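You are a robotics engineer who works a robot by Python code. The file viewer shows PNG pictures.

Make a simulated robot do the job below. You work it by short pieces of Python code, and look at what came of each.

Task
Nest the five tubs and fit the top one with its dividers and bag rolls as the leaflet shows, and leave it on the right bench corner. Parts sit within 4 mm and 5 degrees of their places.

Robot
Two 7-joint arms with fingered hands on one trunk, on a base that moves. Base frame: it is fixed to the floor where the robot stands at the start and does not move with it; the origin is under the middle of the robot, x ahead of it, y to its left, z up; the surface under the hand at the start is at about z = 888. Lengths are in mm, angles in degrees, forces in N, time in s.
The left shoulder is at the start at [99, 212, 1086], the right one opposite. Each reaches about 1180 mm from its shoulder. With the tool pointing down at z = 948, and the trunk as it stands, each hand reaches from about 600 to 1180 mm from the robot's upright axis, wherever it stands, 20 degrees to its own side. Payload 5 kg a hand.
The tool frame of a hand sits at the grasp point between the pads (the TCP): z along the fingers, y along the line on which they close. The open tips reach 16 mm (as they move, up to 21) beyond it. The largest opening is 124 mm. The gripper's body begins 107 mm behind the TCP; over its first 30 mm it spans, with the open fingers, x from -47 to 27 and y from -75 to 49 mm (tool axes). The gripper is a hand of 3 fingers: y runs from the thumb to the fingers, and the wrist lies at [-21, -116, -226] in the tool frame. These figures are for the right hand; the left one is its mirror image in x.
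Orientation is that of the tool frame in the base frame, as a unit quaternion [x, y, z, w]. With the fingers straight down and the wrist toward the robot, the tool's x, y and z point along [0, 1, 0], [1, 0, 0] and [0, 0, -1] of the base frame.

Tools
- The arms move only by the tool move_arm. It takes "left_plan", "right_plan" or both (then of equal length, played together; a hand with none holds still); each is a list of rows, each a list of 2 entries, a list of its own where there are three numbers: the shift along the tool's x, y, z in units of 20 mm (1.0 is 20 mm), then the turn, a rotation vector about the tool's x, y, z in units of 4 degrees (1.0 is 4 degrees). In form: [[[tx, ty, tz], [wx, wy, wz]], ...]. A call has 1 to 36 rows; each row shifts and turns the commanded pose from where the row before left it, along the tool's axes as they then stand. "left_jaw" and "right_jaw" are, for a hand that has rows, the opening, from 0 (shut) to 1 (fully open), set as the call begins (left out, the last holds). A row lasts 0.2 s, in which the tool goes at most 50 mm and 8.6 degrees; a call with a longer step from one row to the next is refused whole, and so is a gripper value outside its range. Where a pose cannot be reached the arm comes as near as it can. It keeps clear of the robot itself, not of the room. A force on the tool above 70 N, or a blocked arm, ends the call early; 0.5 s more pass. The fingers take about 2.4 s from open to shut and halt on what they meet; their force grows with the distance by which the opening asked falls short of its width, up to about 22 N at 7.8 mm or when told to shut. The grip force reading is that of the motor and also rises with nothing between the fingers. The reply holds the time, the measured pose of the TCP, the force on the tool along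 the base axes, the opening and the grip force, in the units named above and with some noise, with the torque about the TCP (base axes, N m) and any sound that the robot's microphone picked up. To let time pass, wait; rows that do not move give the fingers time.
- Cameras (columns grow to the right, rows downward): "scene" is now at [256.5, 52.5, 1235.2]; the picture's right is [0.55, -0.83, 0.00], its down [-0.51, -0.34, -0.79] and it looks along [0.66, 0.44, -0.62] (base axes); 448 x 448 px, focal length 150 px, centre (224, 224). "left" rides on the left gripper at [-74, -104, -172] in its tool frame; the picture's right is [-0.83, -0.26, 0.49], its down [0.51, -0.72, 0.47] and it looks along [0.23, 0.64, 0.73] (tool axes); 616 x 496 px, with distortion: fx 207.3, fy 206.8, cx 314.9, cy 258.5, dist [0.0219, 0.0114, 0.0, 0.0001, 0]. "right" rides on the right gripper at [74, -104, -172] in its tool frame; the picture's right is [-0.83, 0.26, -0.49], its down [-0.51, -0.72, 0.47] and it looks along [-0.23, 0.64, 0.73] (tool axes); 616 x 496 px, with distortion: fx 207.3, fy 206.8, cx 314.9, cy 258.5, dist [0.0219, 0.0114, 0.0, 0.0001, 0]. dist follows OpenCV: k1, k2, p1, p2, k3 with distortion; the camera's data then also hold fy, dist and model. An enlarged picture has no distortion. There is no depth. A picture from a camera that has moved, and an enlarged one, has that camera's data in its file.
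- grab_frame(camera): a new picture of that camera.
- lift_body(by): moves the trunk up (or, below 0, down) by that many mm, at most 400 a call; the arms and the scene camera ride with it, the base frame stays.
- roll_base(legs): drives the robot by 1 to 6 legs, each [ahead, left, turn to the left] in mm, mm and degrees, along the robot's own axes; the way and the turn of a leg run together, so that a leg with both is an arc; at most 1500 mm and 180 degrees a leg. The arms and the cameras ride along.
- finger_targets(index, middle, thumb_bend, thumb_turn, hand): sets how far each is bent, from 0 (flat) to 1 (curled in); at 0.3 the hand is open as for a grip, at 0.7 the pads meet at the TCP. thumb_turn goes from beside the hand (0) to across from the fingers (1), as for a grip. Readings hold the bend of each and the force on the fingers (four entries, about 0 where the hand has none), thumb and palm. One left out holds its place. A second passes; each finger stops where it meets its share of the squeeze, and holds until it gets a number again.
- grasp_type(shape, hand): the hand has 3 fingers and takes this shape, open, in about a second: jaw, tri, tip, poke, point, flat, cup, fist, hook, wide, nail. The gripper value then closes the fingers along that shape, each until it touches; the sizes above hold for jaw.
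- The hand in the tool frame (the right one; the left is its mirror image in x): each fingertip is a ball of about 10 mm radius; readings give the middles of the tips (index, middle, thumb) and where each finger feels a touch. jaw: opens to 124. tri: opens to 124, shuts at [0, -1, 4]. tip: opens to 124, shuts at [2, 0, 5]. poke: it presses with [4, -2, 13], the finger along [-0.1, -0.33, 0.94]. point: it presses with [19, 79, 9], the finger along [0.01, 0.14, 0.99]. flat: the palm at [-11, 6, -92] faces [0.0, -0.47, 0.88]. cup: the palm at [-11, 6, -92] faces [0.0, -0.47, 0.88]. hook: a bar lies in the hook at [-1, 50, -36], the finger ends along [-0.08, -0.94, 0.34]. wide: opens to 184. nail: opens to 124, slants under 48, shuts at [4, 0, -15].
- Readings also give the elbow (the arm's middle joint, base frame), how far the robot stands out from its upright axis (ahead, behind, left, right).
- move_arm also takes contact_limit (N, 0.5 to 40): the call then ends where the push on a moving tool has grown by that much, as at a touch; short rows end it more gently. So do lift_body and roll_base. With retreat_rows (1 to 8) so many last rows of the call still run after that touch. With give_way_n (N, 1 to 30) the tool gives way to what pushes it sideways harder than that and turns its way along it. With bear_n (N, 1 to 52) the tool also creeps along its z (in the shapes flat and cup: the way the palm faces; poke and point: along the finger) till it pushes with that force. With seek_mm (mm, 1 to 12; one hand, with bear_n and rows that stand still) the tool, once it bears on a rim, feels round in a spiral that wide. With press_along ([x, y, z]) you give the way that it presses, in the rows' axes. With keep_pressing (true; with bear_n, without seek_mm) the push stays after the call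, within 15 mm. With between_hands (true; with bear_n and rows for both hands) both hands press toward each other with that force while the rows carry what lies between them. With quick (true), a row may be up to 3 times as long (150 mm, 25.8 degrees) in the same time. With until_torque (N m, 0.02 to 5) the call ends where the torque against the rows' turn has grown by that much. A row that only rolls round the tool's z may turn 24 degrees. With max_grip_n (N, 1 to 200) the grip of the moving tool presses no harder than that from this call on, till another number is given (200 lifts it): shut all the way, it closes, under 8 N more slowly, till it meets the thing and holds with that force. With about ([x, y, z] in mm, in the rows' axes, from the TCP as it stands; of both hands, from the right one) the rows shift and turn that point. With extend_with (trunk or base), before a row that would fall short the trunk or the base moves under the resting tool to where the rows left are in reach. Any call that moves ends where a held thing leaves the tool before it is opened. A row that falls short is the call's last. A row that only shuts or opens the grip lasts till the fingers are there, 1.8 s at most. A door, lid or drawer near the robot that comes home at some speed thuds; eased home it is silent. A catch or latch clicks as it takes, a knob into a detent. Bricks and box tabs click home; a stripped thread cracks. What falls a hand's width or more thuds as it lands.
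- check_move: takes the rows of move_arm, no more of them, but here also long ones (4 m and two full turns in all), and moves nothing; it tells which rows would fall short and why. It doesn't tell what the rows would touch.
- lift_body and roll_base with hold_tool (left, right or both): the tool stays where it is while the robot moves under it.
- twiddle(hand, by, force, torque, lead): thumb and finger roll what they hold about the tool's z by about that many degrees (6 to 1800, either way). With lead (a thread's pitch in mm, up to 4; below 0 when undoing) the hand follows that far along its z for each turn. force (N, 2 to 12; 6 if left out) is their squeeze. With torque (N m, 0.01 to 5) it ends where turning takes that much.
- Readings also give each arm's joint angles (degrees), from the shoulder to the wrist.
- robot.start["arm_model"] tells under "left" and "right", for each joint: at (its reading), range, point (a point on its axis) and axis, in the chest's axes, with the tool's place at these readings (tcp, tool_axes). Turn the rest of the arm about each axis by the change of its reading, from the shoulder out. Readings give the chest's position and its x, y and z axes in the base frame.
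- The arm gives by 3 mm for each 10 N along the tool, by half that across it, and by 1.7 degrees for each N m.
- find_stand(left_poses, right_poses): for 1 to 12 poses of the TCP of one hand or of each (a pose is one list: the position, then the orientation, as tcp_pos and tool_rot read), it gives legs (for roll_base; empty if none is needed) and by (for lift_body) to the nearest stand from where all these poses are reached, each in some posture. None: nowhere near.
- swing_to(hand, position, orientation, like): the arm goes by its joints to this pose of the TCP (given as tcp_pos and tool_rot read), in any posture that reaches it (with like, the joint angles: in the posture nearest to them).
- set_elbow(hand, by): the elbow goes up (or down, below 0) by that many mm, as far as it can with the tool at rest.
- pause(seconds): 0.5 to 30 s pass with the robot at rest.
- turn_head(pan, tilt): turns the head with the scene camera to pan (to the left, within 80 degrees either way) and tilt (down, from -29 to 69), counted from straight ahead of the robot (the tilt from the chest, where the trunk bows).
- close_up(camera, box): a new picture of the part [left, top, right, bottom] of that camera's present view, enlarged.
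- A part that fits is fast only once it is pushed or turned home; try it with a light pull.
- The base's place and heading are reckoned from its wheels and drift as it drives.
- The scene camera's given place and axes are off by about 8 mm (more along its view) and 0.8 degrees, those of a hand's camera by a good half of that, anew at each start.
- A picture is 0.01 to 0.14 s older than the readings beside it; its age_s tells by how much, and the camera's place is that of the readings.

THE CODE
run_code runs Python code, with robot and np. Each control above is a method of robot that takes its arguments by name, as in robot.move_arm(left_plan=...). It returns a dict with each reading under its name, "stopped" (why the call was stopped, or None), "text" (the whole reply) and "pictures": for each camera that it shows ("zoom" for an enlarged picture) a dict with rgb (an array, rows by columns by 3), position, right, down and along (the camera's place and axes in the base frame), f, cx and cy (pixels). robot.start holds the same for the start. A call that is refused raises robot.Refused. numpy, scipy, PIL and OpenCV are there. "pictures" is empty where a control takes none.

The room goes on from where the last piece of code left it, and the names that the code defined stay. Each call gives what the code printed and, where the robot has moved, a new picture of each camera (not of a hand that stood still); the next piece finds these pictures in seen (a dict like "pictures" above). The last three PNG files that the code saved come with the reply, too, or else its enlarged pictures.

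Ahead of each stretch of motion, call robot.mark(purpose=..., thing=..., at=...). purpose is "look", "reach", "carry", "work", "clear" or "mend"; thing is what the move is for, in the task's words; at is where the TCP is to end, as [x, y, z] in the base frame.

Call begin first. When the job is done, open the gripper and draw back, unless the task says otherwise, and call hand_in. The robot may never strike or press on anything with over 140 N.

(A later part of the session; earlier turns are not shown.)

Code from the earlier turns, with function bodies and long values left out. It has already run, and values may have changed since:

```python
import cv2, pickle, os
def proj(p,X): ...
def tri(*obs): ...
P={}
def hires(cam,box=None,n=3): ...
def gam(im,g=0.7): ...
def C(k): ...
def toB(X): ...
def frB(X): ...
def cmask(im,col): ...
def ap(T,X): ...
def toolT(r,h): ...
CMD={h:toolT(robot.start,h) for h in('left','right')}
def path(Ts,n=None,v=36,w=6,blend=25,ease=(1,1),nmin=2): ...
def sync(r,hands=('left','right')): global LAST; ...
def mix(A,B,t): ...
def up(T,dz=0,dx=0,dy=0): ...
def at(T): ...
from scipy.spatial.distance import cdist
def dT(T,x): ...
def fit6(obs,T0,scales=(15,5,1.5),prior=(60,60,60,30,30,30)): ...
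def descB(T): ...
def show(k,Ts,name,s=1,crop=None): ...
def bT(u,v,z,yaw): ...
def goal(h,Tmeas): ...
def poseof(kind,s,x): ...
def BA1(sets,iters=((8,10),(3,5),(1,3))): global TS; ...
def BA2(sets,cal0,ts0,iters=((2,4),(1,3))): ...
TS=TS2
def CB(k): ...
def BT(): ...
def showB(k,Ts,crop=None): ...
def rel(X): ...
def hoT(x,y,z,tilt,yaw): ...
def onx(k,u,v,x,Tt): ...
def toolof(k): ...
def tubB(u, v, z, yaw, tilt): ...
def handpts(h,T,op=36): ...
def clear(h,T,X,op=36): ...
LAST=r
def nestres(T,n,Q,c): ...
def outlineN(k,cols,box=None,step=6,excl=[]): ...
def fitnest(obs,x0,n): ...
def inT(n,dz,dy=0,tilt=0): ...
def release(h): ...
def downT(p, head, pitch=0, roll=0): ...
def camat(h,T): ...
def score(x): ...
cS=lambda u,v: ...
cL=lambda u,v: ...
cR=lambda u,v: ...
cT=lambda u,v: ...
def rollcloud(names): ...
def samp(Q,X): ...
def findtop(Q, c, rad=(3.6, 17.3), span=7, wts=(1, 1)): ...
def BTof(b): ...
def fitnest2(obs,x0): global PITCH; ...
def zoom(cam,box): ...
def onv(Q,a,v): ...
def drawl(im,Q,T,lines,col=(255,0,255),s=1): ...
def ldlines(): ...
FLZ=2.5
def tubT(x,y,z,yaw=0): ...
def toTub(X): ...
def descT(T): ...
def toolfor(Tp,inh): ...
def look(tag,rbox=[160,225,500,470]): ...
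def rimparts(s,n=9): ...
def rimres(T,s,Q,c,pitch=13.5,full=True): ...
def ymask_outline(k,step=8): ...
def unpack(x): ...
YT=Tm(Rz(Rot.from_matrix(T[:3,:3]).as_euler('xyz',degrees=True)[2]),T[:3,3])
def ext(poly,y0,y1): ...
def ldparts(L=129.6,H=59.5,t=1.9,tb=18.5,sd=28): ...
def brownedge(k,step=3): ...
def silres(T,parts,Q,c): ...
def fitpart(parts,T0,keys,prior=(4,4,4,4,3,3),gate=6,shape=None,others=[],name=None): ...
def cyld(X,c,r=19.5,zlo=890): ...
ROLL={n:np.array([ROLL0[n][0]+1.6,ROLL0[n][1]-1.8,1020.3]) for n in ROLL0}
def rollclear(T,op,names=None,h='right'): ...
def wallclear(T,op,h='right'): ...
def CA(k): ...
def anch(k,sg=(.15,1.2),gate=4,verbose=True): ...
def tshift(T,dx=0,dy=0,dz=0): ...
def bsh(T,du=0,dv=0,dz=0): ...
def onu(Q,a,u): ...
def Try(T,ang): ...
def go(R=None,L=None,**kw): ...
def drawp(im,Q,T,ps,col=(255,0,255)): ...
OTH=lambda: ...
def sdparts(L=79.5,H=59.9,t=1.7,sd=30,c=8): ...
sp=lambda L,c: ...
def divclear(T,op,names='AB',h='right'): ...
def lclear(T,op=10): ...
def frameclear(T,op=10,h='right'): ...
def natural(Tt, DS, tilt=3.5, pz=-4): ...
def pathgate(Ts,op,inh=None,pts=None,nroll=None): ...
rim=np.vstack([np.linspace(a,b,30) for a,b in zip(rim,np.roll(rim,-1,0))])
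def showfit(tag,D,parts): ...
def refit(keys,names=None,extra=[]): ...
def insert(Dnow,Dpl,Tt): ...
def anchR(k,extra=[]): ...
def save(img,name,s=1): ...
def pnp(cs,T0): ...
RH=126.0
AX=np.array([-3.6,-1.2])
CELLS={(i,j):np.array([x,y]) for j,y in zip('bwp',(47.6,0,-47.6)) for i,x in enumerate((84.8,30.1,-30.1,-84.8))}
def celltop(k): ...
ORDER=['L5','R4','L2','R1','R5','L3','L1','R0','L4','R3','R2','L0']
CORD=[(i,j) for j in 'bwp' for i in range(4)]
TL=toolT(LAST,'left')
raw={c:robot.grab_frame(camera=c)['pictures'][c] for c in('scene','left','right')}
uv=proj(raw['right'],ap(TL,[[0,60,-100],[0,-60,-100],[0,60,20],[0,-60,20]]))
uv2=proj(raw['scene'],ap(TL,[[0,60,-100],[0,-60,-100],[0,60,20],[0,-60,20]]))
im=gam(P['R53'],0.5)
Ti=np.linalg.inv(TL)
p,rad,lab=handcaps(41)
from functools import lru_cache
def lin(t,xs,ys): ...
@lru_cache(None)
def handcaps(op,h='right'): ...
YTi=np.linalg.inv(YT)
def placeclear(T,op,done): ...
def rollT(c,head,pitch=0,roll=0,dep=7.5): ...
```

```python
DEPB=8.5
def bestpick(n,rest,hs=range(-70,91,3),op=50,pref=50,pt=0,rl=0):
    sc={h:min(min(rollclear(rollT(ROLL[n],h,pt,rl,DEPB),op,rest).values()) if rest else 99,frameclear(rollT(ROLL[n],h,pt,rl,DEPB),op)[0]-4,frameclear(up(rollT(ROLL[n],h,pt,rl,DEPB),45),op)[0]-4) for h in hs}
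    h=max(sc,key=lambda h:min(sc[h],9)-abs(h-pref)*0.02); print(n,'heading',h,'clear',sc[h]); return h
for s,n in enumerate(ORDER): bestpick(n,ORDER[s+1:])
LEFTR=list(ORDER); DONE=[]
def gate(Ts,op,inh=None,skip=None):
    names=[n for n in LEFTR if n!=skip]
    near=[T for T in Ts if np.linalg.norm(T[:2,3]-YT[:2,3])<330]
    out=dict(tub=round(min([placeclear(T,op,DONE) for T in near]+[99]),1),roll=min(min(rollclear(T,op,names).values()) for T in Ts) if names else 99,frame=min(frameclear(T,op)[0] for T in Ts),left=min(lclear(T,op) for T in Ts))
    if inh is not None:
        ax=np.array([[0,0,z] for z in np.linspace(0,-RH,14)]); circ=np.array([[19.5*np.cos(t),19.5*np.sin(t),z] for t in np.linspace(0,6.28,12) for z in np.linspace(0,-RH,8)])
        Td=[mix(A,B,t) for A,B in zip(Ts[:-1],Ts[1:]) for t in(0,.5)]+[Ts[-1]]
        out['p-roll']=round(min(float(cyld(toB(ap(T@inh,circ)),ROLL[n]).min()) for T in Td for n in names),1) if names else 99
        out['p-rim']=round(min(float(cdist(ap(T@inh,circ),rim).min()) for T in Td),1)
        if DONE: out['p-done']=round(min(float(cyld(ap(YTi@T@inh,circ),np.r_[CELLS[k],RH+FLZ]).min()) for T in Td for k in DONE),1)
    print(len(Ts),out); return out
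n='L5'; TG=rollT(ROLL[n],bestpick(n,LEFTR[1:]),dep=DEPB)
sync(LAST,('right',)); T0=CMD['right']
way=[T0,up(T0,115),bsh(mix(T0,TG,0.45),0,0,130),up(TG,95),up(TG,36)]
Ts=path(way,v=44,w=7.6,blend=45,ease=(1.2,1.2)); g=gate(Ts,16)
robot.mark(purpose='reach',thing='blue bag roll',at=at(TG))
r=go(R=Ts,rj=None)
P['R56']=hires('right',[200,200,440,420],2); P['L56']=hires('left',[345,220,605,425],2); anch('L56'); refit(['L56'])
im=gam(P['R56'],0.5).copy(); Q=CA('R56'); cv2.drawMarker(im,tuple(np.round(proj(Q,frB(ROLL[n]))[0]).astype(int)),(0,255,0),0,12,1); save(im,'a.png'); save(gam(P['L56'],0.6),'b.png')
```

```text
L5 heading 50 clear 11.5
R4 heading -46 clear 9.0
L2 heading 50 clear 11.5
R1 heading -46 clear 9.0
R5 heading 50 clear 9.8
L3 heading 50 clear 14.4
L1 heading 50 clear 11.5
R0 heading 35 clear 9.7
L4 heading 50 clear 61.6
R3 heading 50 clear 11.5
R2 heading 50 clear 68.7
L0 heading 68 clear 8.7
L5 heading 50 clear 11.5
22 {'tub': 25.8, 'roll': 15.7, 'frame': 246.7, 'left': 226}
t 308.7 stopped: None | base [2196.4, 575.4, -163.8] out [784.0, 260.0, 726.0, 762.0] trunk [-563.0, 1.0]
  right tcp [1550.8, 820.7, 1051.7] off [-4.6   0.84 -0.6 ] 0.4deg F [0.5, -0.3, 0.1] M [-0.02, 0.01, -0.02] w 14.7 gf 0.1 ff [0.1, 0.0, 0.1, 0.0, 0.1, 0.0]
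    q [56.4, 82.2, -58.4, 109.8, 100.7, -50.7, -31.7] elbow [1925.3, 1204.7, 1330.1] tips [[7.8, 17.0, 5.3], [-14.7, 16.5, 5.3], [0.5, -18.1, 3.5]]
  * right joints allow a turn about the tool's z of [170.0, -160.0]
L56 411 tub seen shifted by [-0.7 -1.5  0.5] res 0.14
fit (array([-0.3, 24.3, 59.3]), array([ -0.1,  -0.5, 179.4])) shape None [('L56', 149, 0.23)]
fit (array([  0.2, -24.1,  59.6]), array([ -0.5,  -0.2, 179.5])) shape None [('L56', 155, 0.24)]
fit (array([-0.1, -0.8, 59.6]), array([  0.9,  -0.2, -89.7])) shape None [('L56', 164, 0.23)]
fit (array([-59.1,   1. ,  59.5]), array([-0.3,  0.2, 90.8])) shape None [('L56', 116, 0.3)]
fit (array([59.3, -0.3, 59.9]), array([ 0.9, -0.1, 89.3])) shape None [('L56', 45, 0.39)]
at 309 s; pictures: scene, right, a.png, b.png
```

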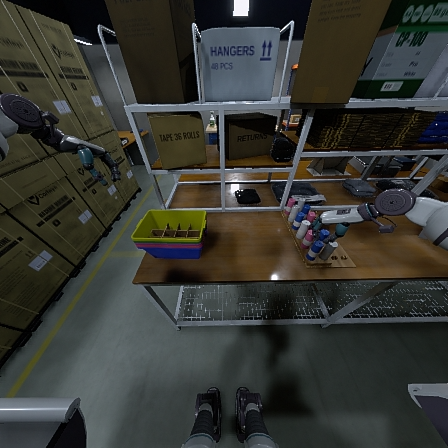

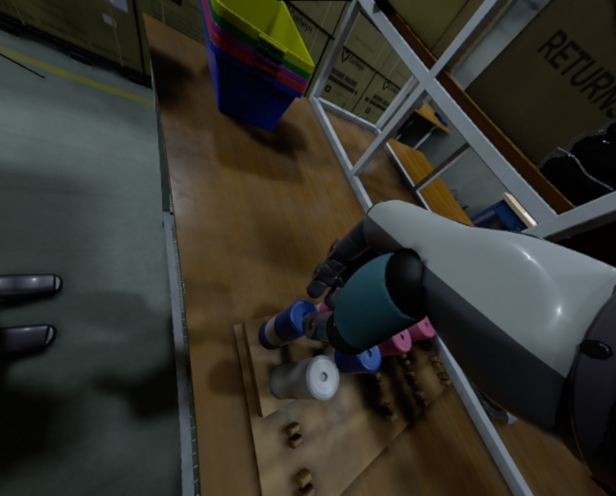

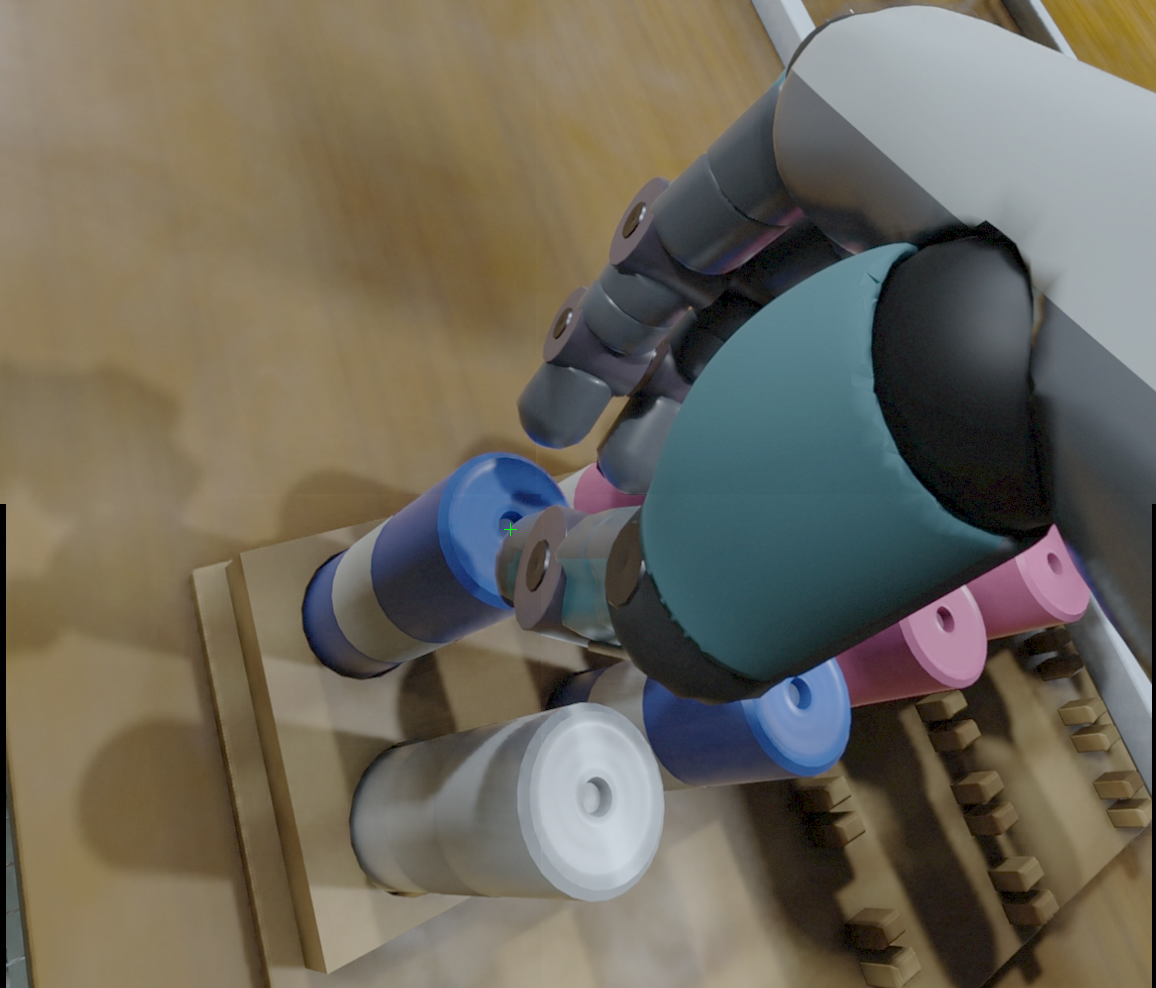

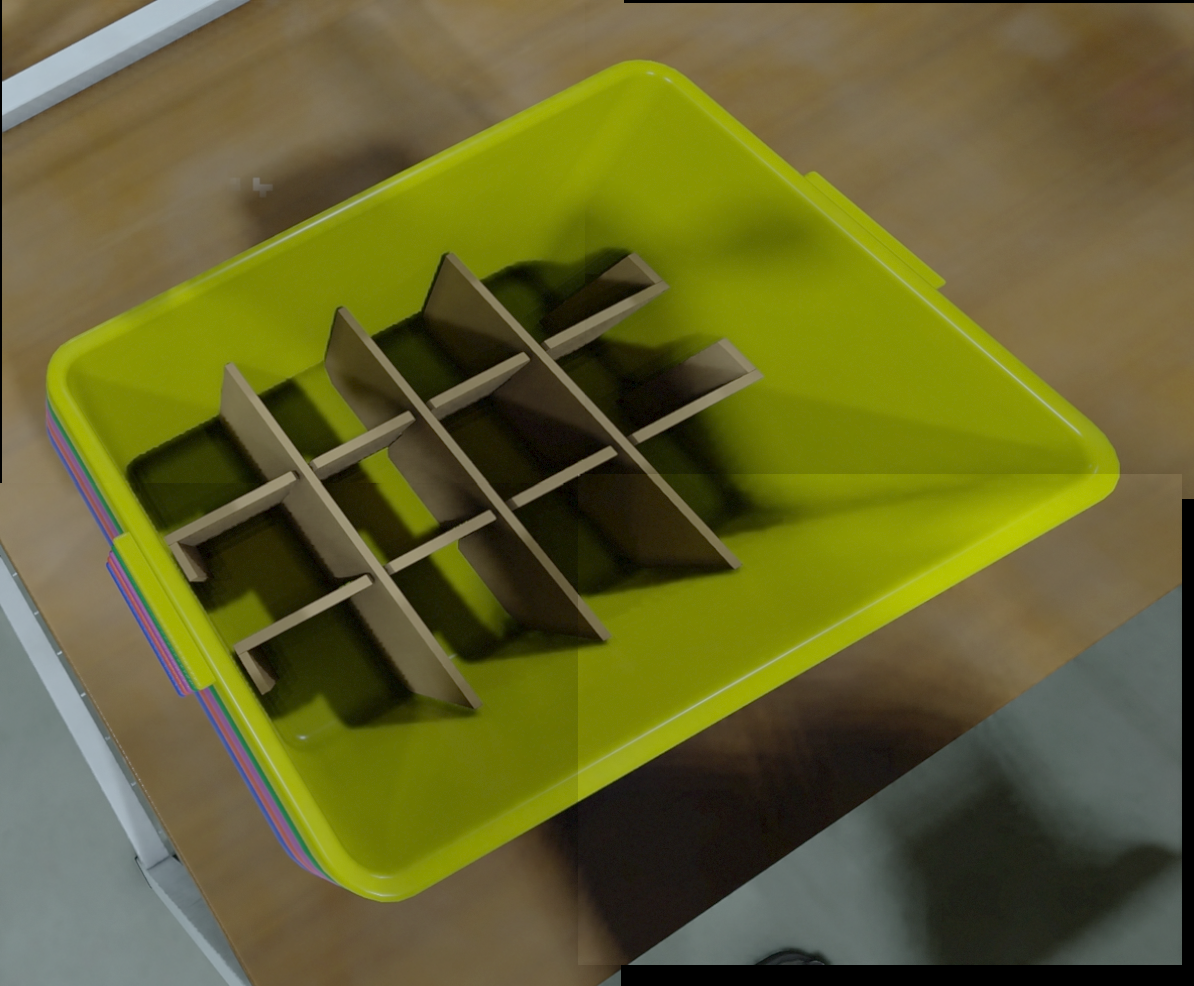

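```python
print([(k,P[k]['rgb'].shape[:2],int(P[k]['f'])) for k in list(P)[:45]])
import os; print([f for f in os.listdir('.') if not f[0].isdigit()][:80])
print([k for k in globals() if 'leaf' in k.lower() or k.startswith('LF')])
```

```text
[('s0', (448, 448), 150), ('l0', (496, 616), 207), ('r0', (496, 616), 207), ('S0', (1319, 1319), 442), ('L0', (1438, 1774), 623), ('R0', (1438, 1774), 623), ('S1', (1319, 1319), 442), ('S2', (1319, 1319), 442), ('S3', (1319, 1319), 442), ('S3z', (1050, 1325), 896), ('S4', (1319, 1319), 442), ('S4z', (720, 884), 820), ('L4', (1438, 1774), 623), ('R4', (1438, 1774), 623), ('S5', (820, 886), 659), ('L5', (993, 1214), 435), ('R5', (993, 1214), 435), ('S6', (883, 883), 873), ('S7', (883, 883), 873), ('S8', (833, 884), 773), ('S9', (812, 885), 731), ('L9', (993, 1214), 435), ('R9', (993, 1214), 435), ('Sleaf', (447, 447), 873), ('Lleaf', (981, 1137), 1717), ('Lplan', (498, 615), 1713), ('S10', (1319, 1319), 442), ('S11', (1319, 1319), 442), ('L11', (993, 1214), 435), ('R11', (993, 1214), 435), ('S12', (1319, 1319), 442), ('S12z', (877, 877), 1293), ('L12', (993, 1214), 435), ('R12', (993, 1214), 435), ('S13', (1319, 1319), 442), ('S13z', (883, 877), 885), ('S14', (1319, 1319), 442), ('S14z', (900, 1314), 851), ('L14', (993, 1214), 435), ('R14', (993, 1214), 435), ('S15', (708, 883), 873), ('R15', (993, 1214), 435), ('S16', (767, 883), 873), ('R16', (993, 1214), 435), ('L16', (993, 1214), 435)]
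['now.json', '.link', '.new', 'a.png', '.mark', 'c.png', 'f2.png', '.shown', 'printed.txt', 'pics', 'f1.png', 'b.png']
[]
at 309 s; pictures: none, as the robot has not moved
```

```python
save(gam(P['Lleaf'],0.8),'a.png',1.4); save(gam(P['Lplan'],0.8),'b.png',2.5)
```

```text
at 309 s; pictures: a.png, b.png
```

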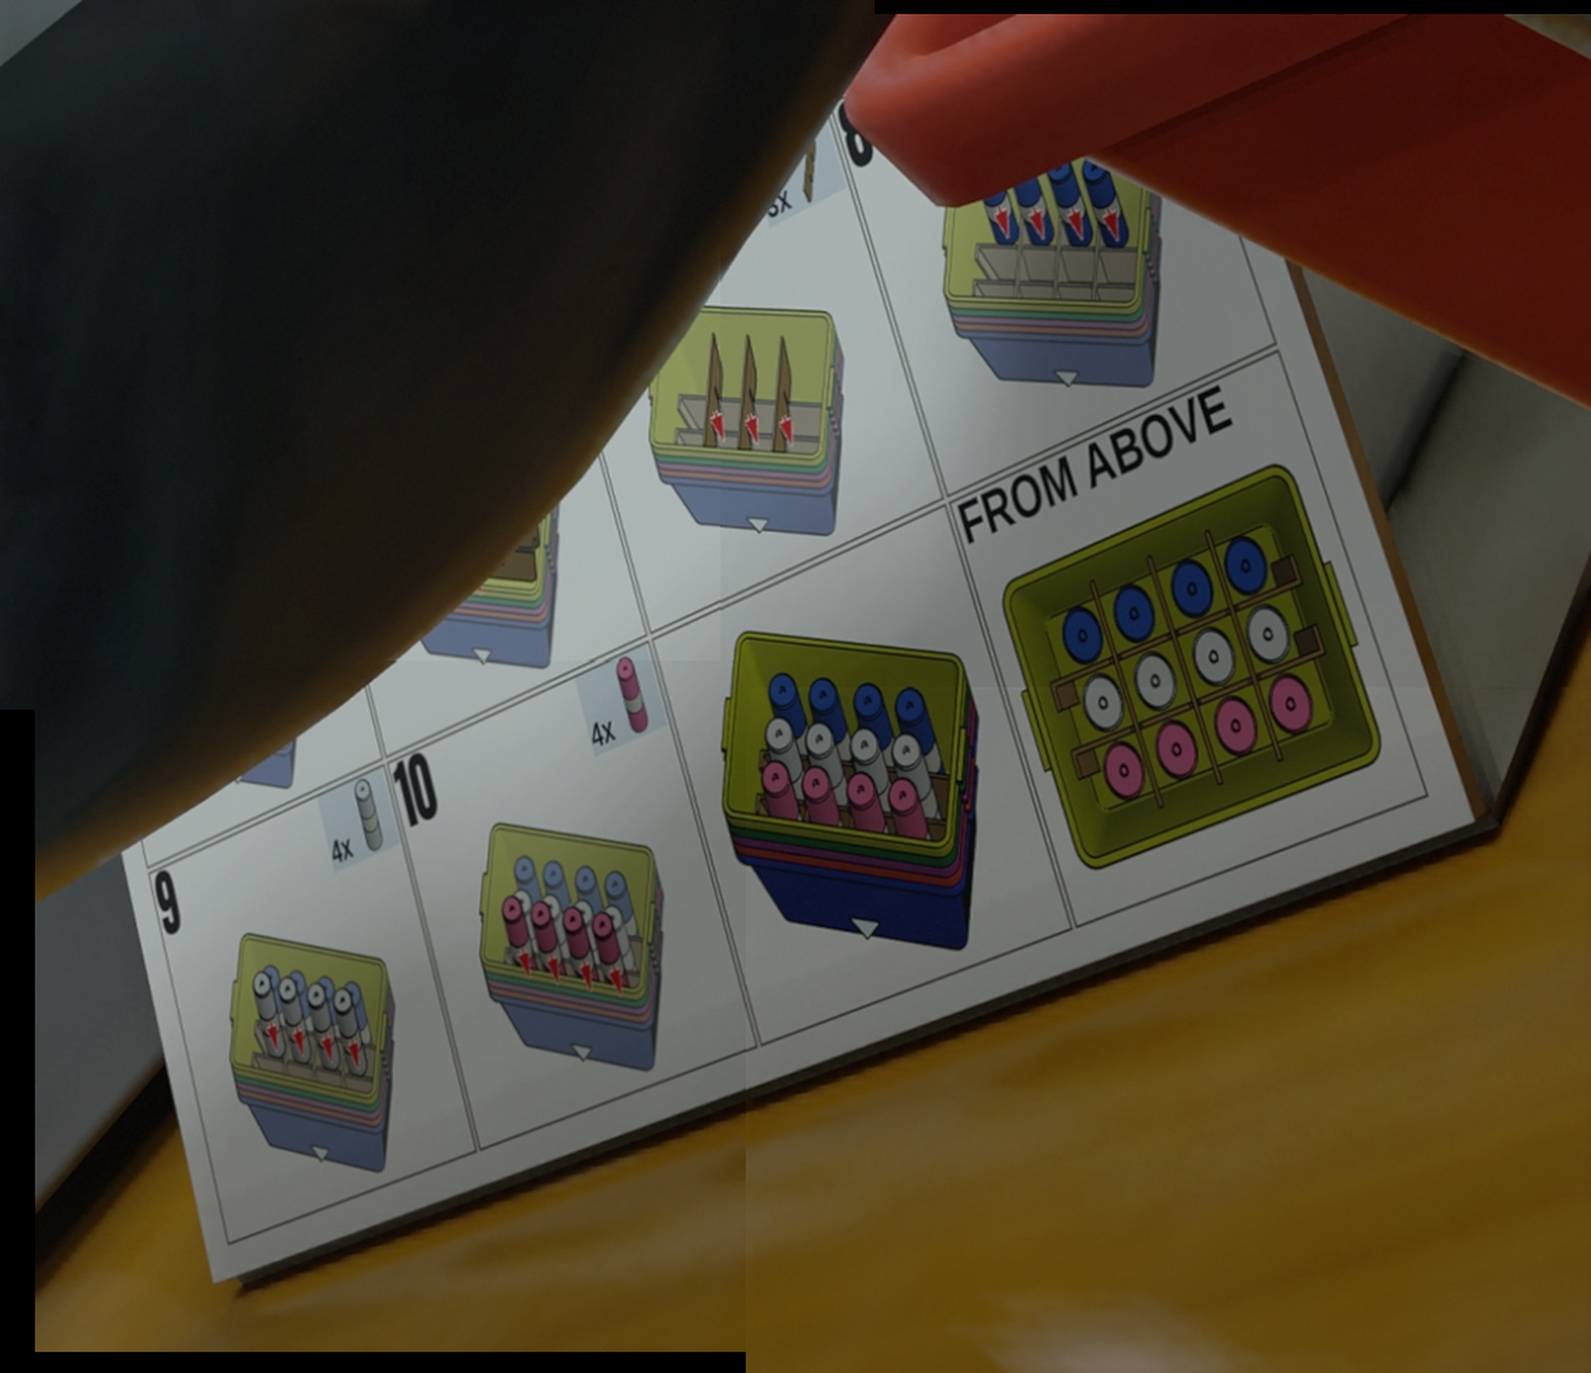

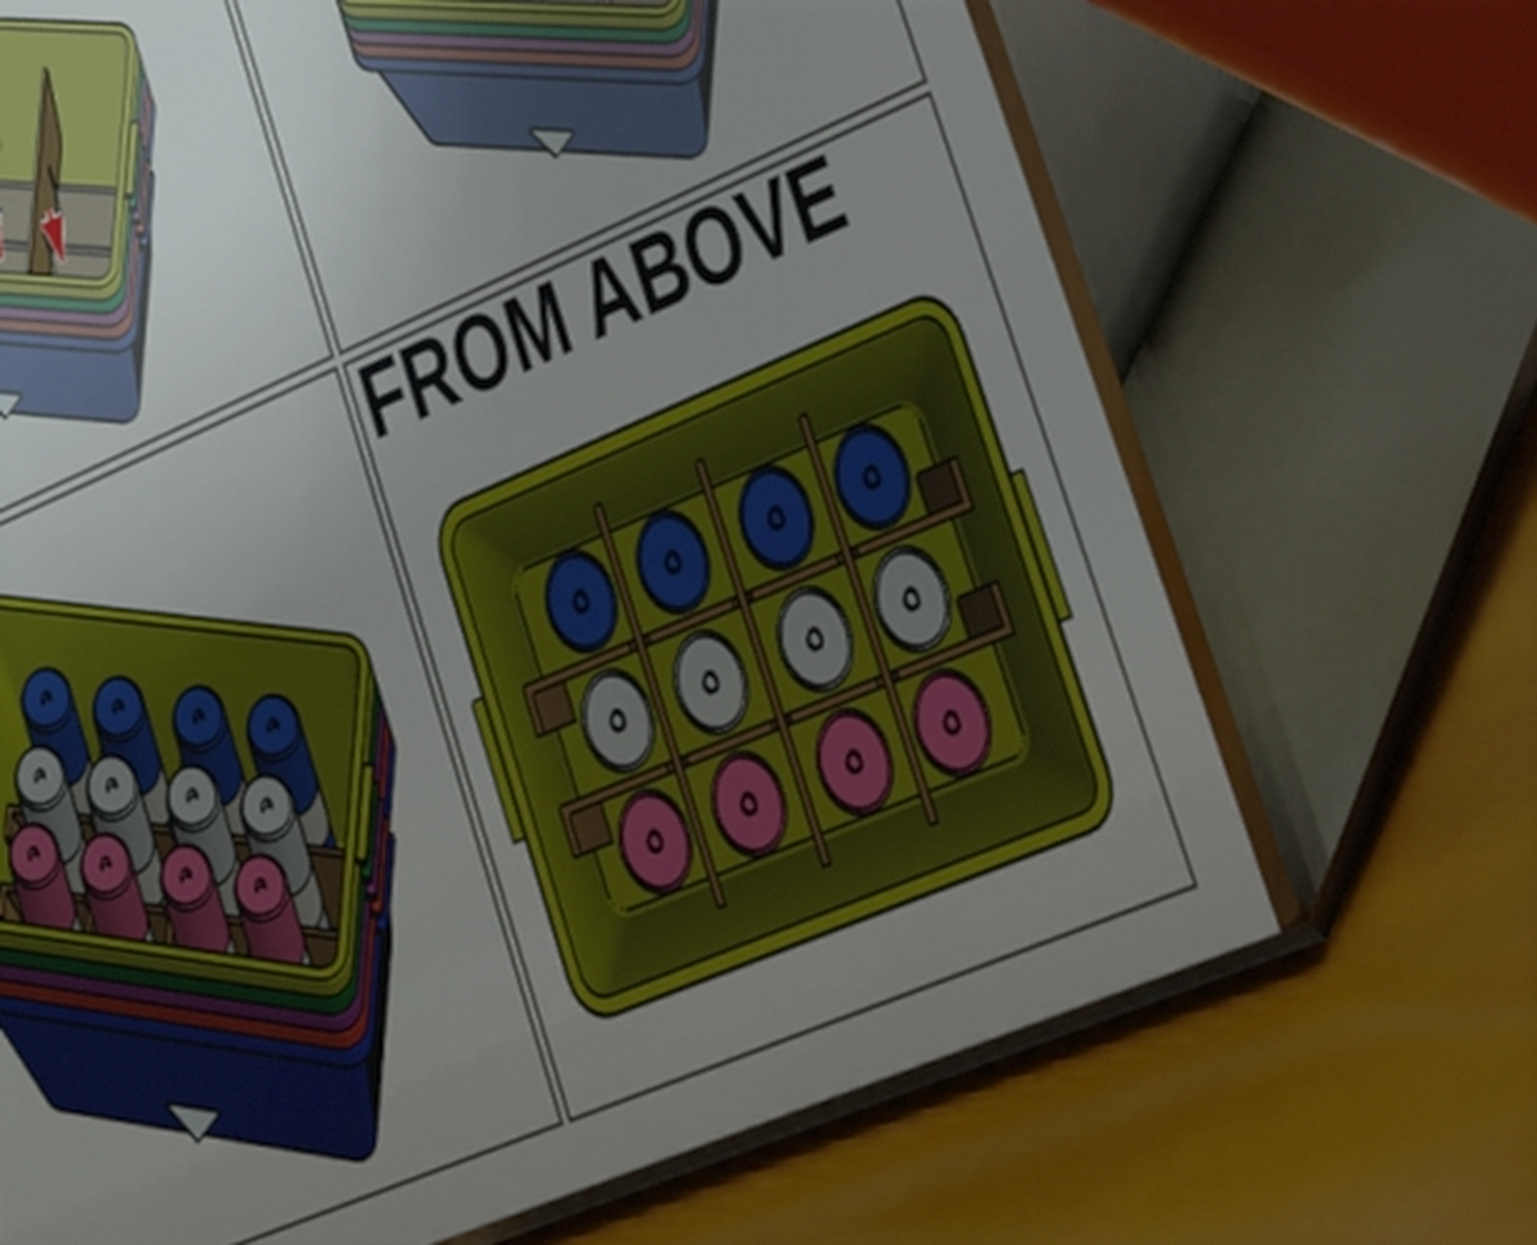

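```python
T_=[]
for k in ['S0','S1','S3','S5','S9','S10','S12','S15','S16','S17','S19','S21']:
    if k not in P: continue
    m=cmask(P[k]['rgb'],'blue').astype(np.uint8); n_,lb,st,_=cv2.connectedComponentsWithStats(m); i=1+np.argmax(st[1:,4]); x,y,w,h=st[i,:4]; s_=int(max(w,h)*0.75); cx,cy=x+w//2,y+h//2
    im=cv2.getRectSubPix(gam(P[k],0.6),(2*s_,2*s_),(float(cx),float(cy))); im=cv2.resize(im,(400,400)); cv2.putText(im,k,(5,20),0,0.7,(0,255,0),2); T_.append(im)
while len(T_)%4: T_.append(np.zeros_like(T_[0]))
save(np.vstack([np.hstack(T_[i:i+4]) for i in range(0,len(T_),4)]),'a.png')
```

```text
Traceback (most recent call last):
  File "code151", line 5, in <module>
    im=cv2.getRectSubPix(gam(P[k],0.6),(2*s_,2*s_),(float(cx),float(cy))); im=cv2.resize(im,(400,400)); cv2.putText(im,k,(5,20),0,0.7,(0,255,0),2); T_.append(im)
                                                                              ~~~~~~~~~~^^^^^^^^^^^^^^
cv2.error: OpenCV(4.12.0) /io/opencv/modules/imgproc/src/resize.cpp:4208: error: (-215:Assertion failed) !ssize.empty() in function 'resize'
at 309 s; pictures: none, as the robot has not moved
```

```python
T_=[]
for k in ['S0','L0','R0','S1','S3','S5','S9','R9','S10','S11','S12','S15','R15','S16','S17','S19','S21']:
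    if k not in P: continue
    m=cmask(P[k]['rgb'],'blue').astype(np.uint8); n_,lb,st,_=cv2.connectedComponentsWithStats(m)
    if n_<2: continue
    i=1+np.argmax(st[1:,4]); x,y,w,h=st[i,:4]; s_=int(max(w,h)*0.75); cx,cy=x+w//2,y+h//2
    if s_<10: continue
    im=cv2.getRectSubPix(gam(P[k],0.6),(2*s_,2*s_),(float(cx),float(cy))); im=cv2.resize(im,(400,400)); cv2.putText(im,k,(5,20),0,0.7,(0,255,0),2); T_.append(im)
while len(T_)%4: T_.append(np.zeros_like(T_[0]))
save(np.vstack([np.hstack(T_[i:i+4]) for i in range(0,len(T_),4)]),'a.png')
```

```text
at 309 s; pictures: a.png
```

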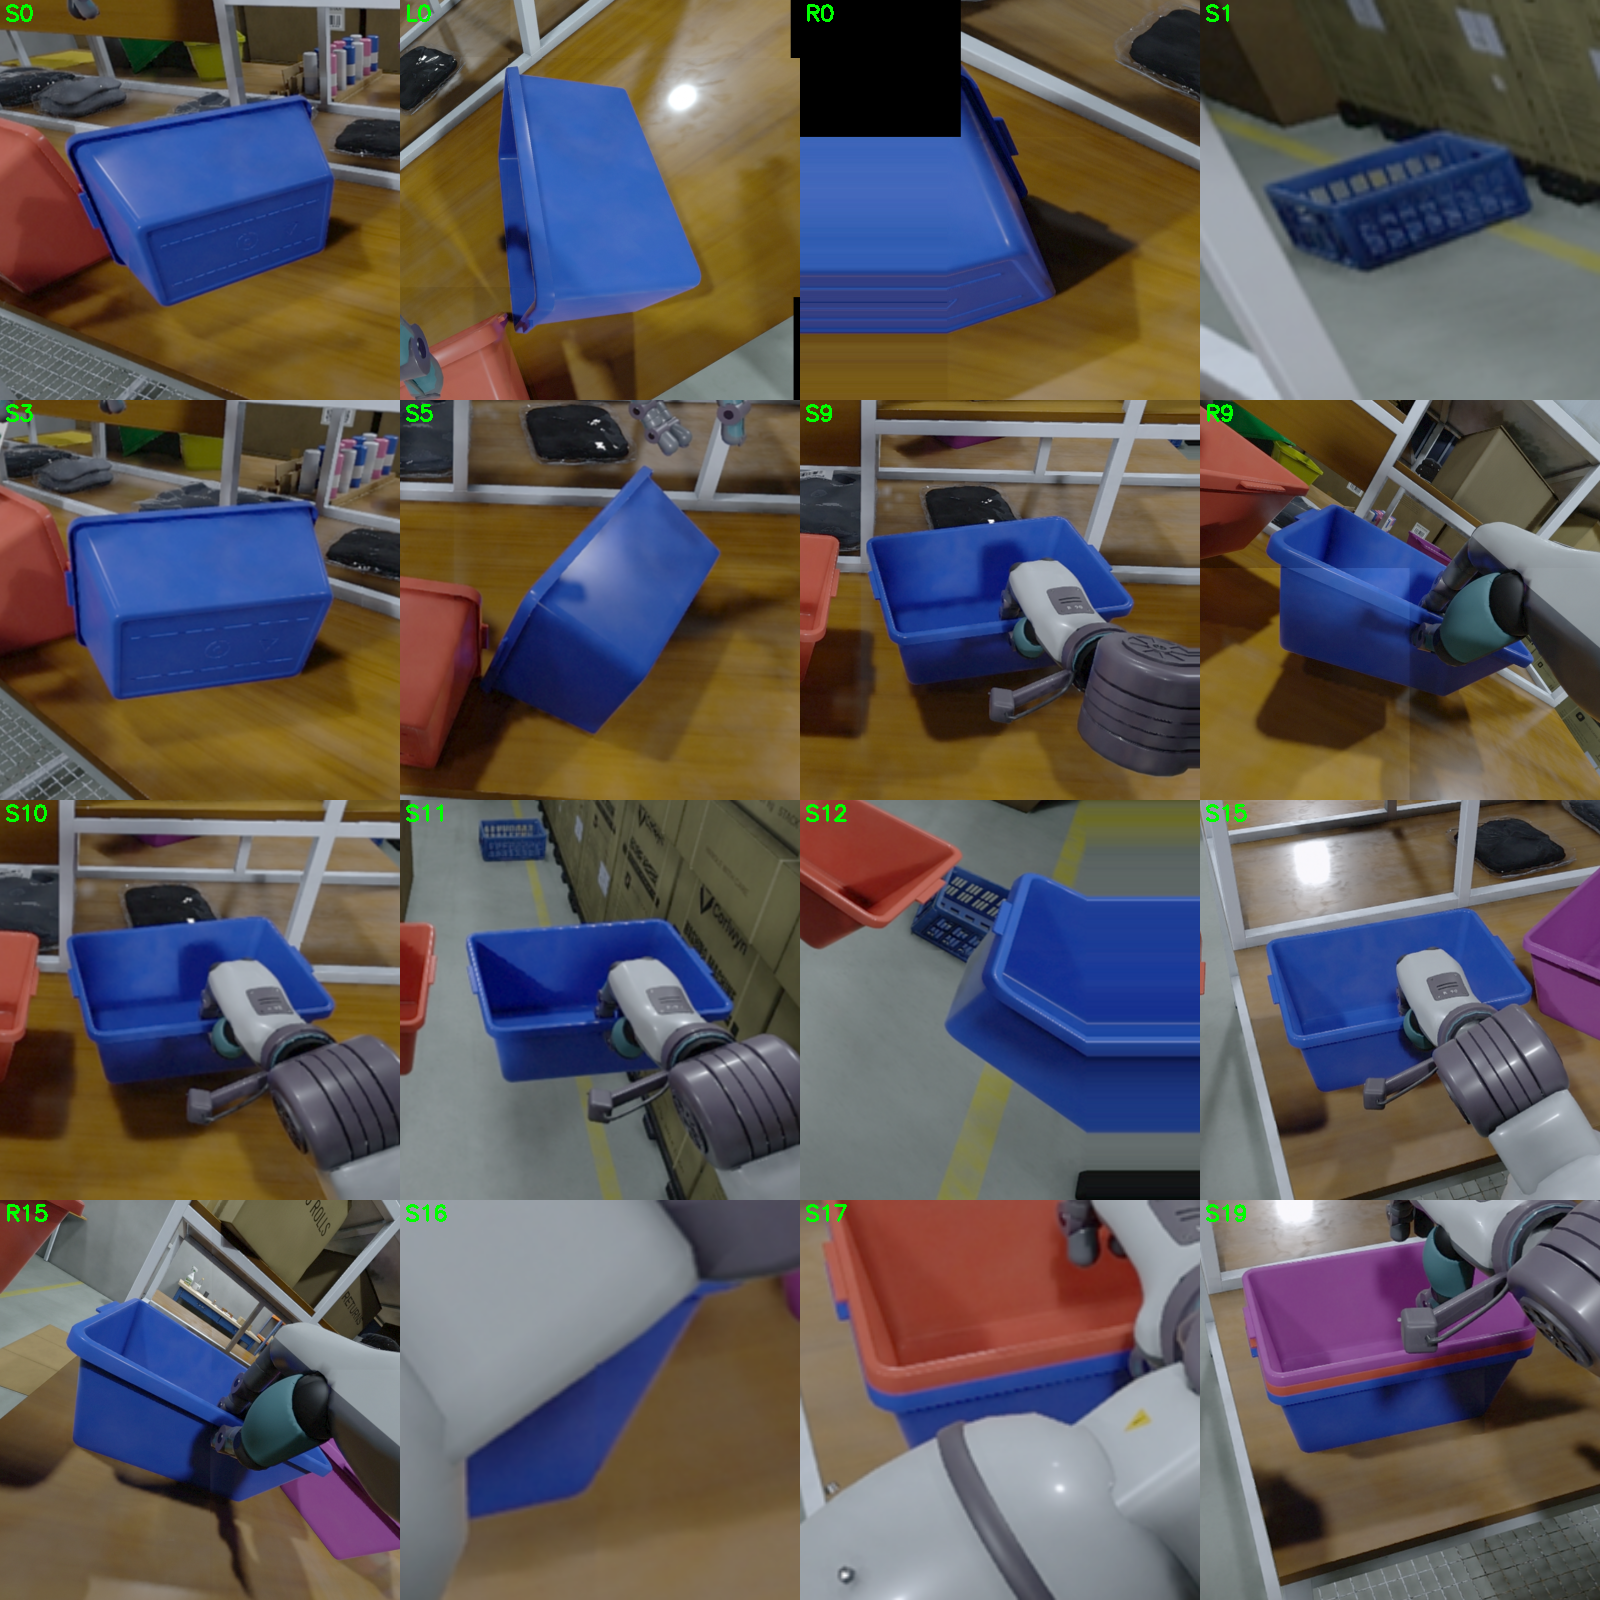

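```python
save(gam(P['Sleaf'],0.8),'a.png',3.5)
im=P['Lleaf']['rgb']; 
T_=[cv2.resize(gam(cv2.getRectSubPix(im,(90,60),(x/1.4,y/1.4)),0.6),(720,480),interpolation=cv2.INTER_CUBIC) for x,y in[(866,925),(583,1050),(758,523),(1066,376)]]
save(np.vstack([np.hstack(T_[:2]),np.hstack(T_[2:])]),'b.png')
save(gam(P['S3z'],0.8),'c.png')
```

```text
at 309 s; pictures: a.png, b.png, c.png
```

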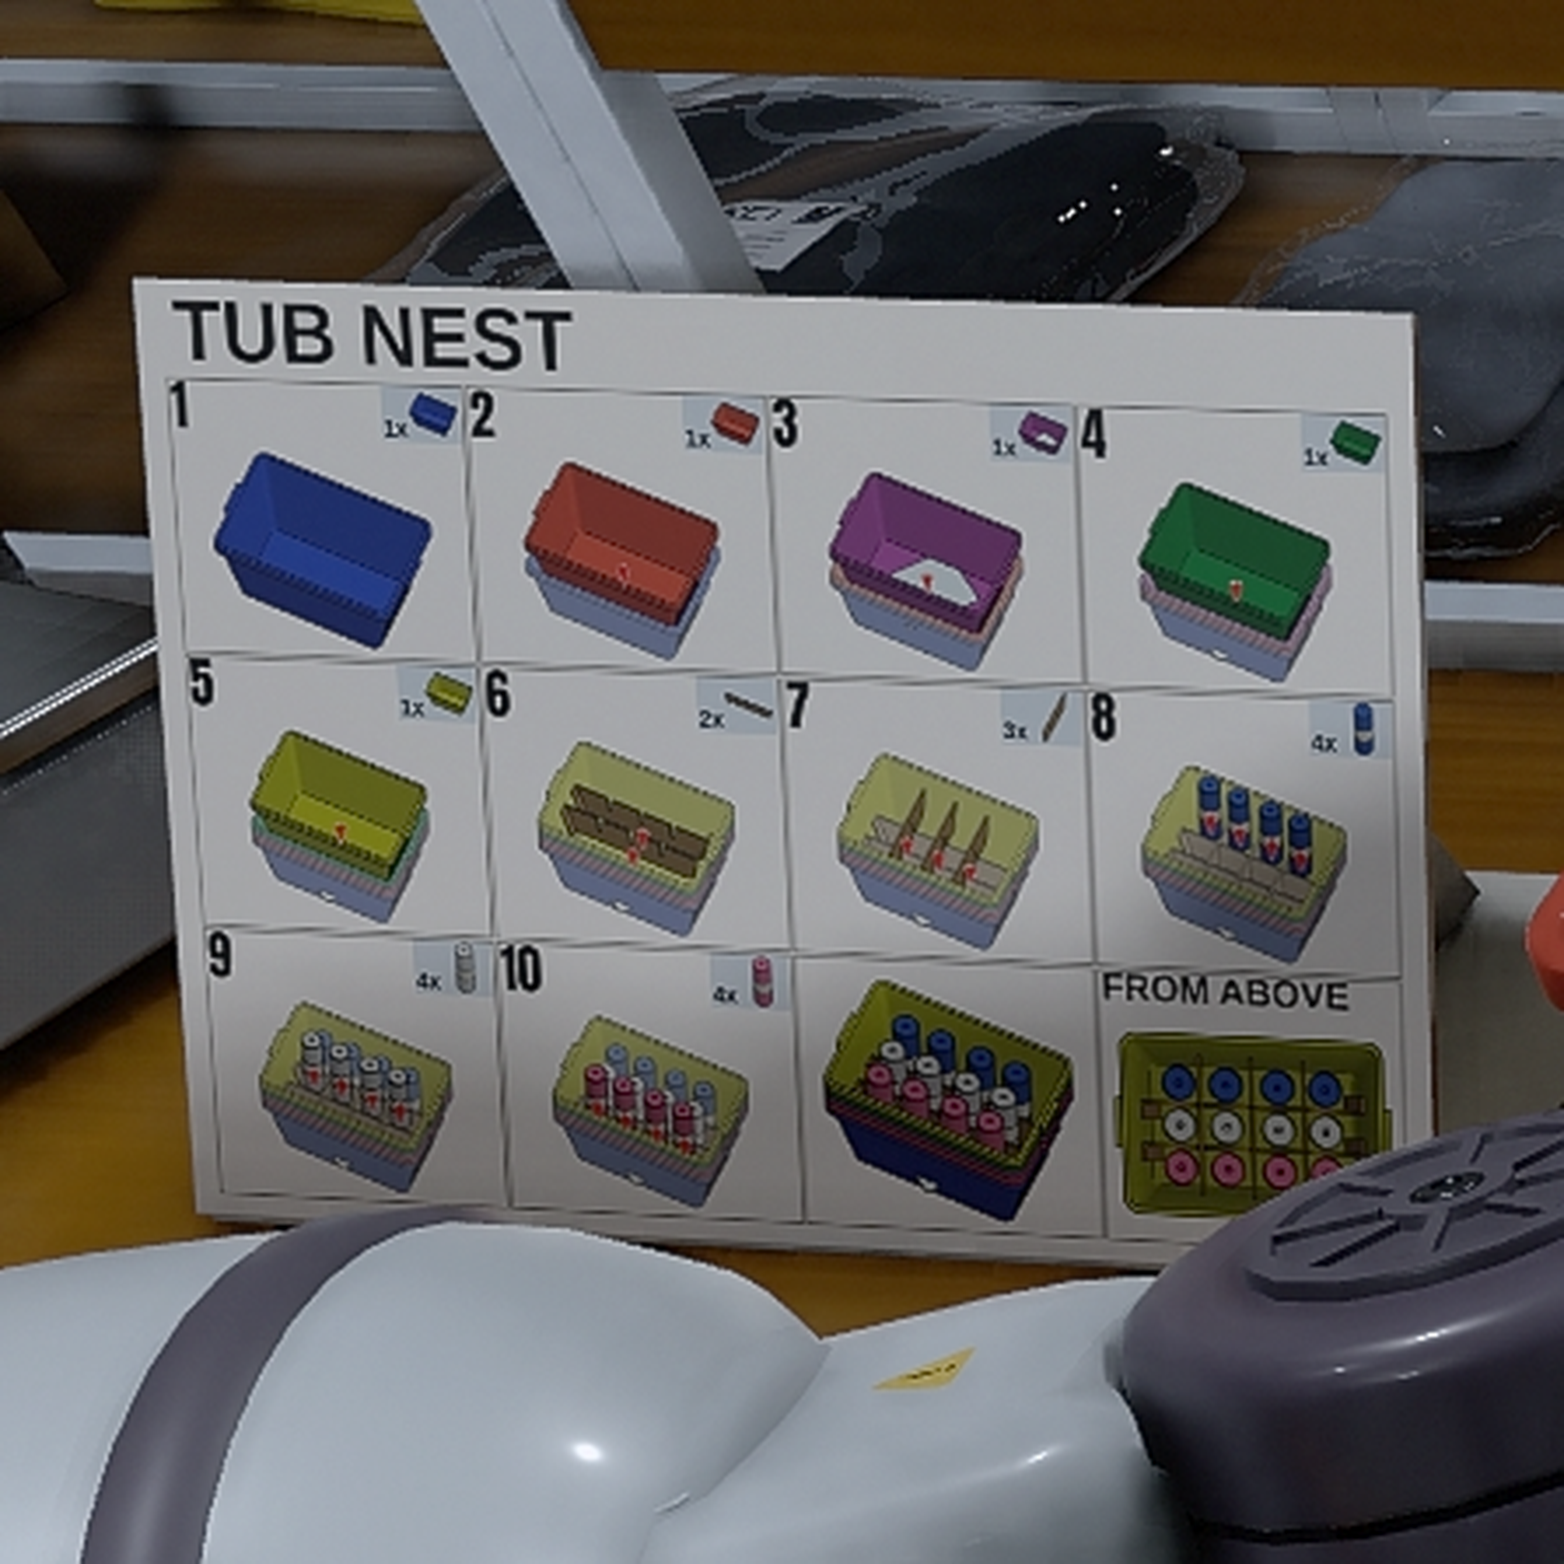

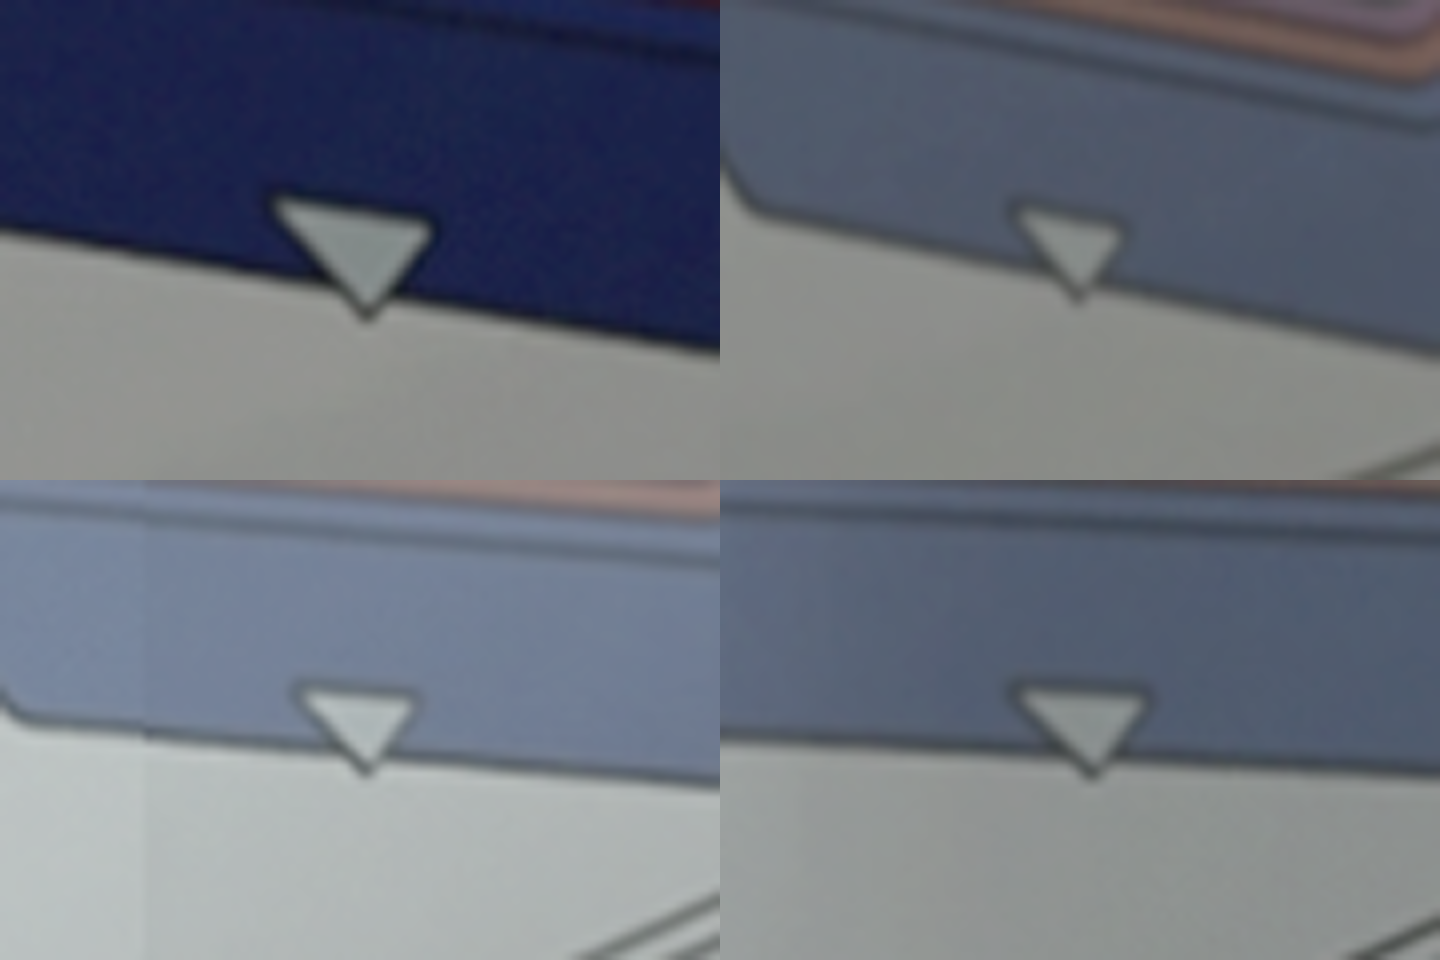

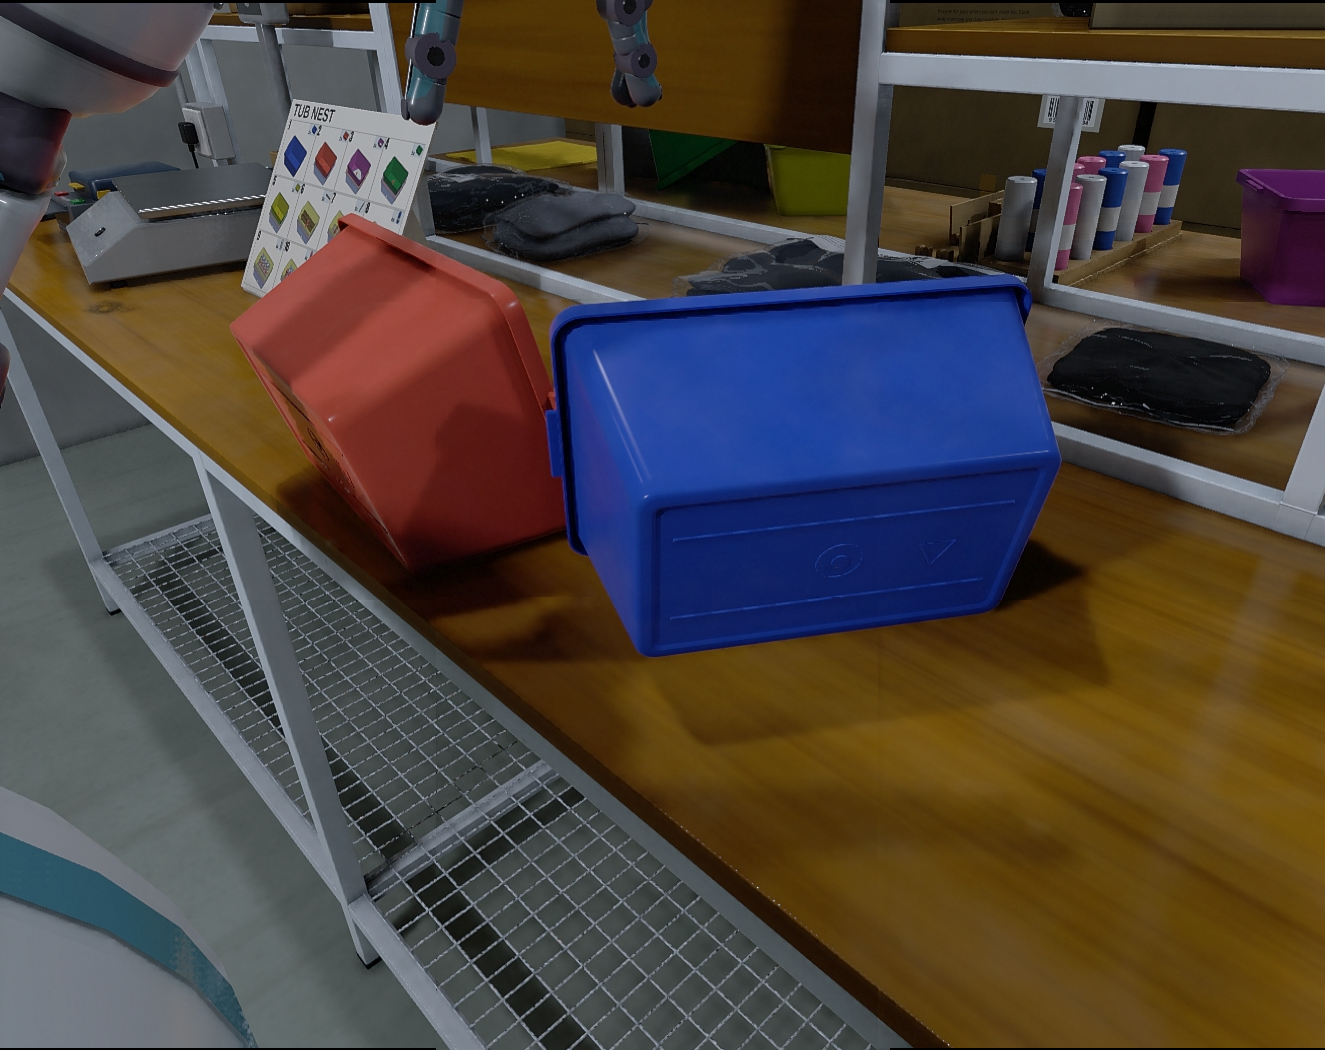

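```python
def rollshift(k,names):
    Q=CA(k); out={}
    for n in names:
        uv=proj(Q,frB(ROLL[n]))[0]; H_,W_=P[k]['rgb'].shape[:2]
        if not(60<uv[0]<W_-60 and 60<uv[1]<H_-60): continue
        c,sc_,_=findtop(Q,frB(ROLL[n]),wts=(1,0.7),span=5); out[n]=(np.round(toB(c)-ROLL[n],1)[:2].tolist(),round(float(sc_),1))
    print(out); return out
o=rollshift('R56',['L5','R5','R4','R3','R2'])
```

```text
{'L5': ([-0.9, -0.8], 1.6), 'R5': ([-1.3, -0.2], 1.8), 'R4': ([-1.3, -0.2], 1.9), 'R3': ([-1.2, -0.5], 2.4), 'R2': ([-1.0, -0.5], 2.4)}
at 309 s; pictures: none, as the robot has not moved
```

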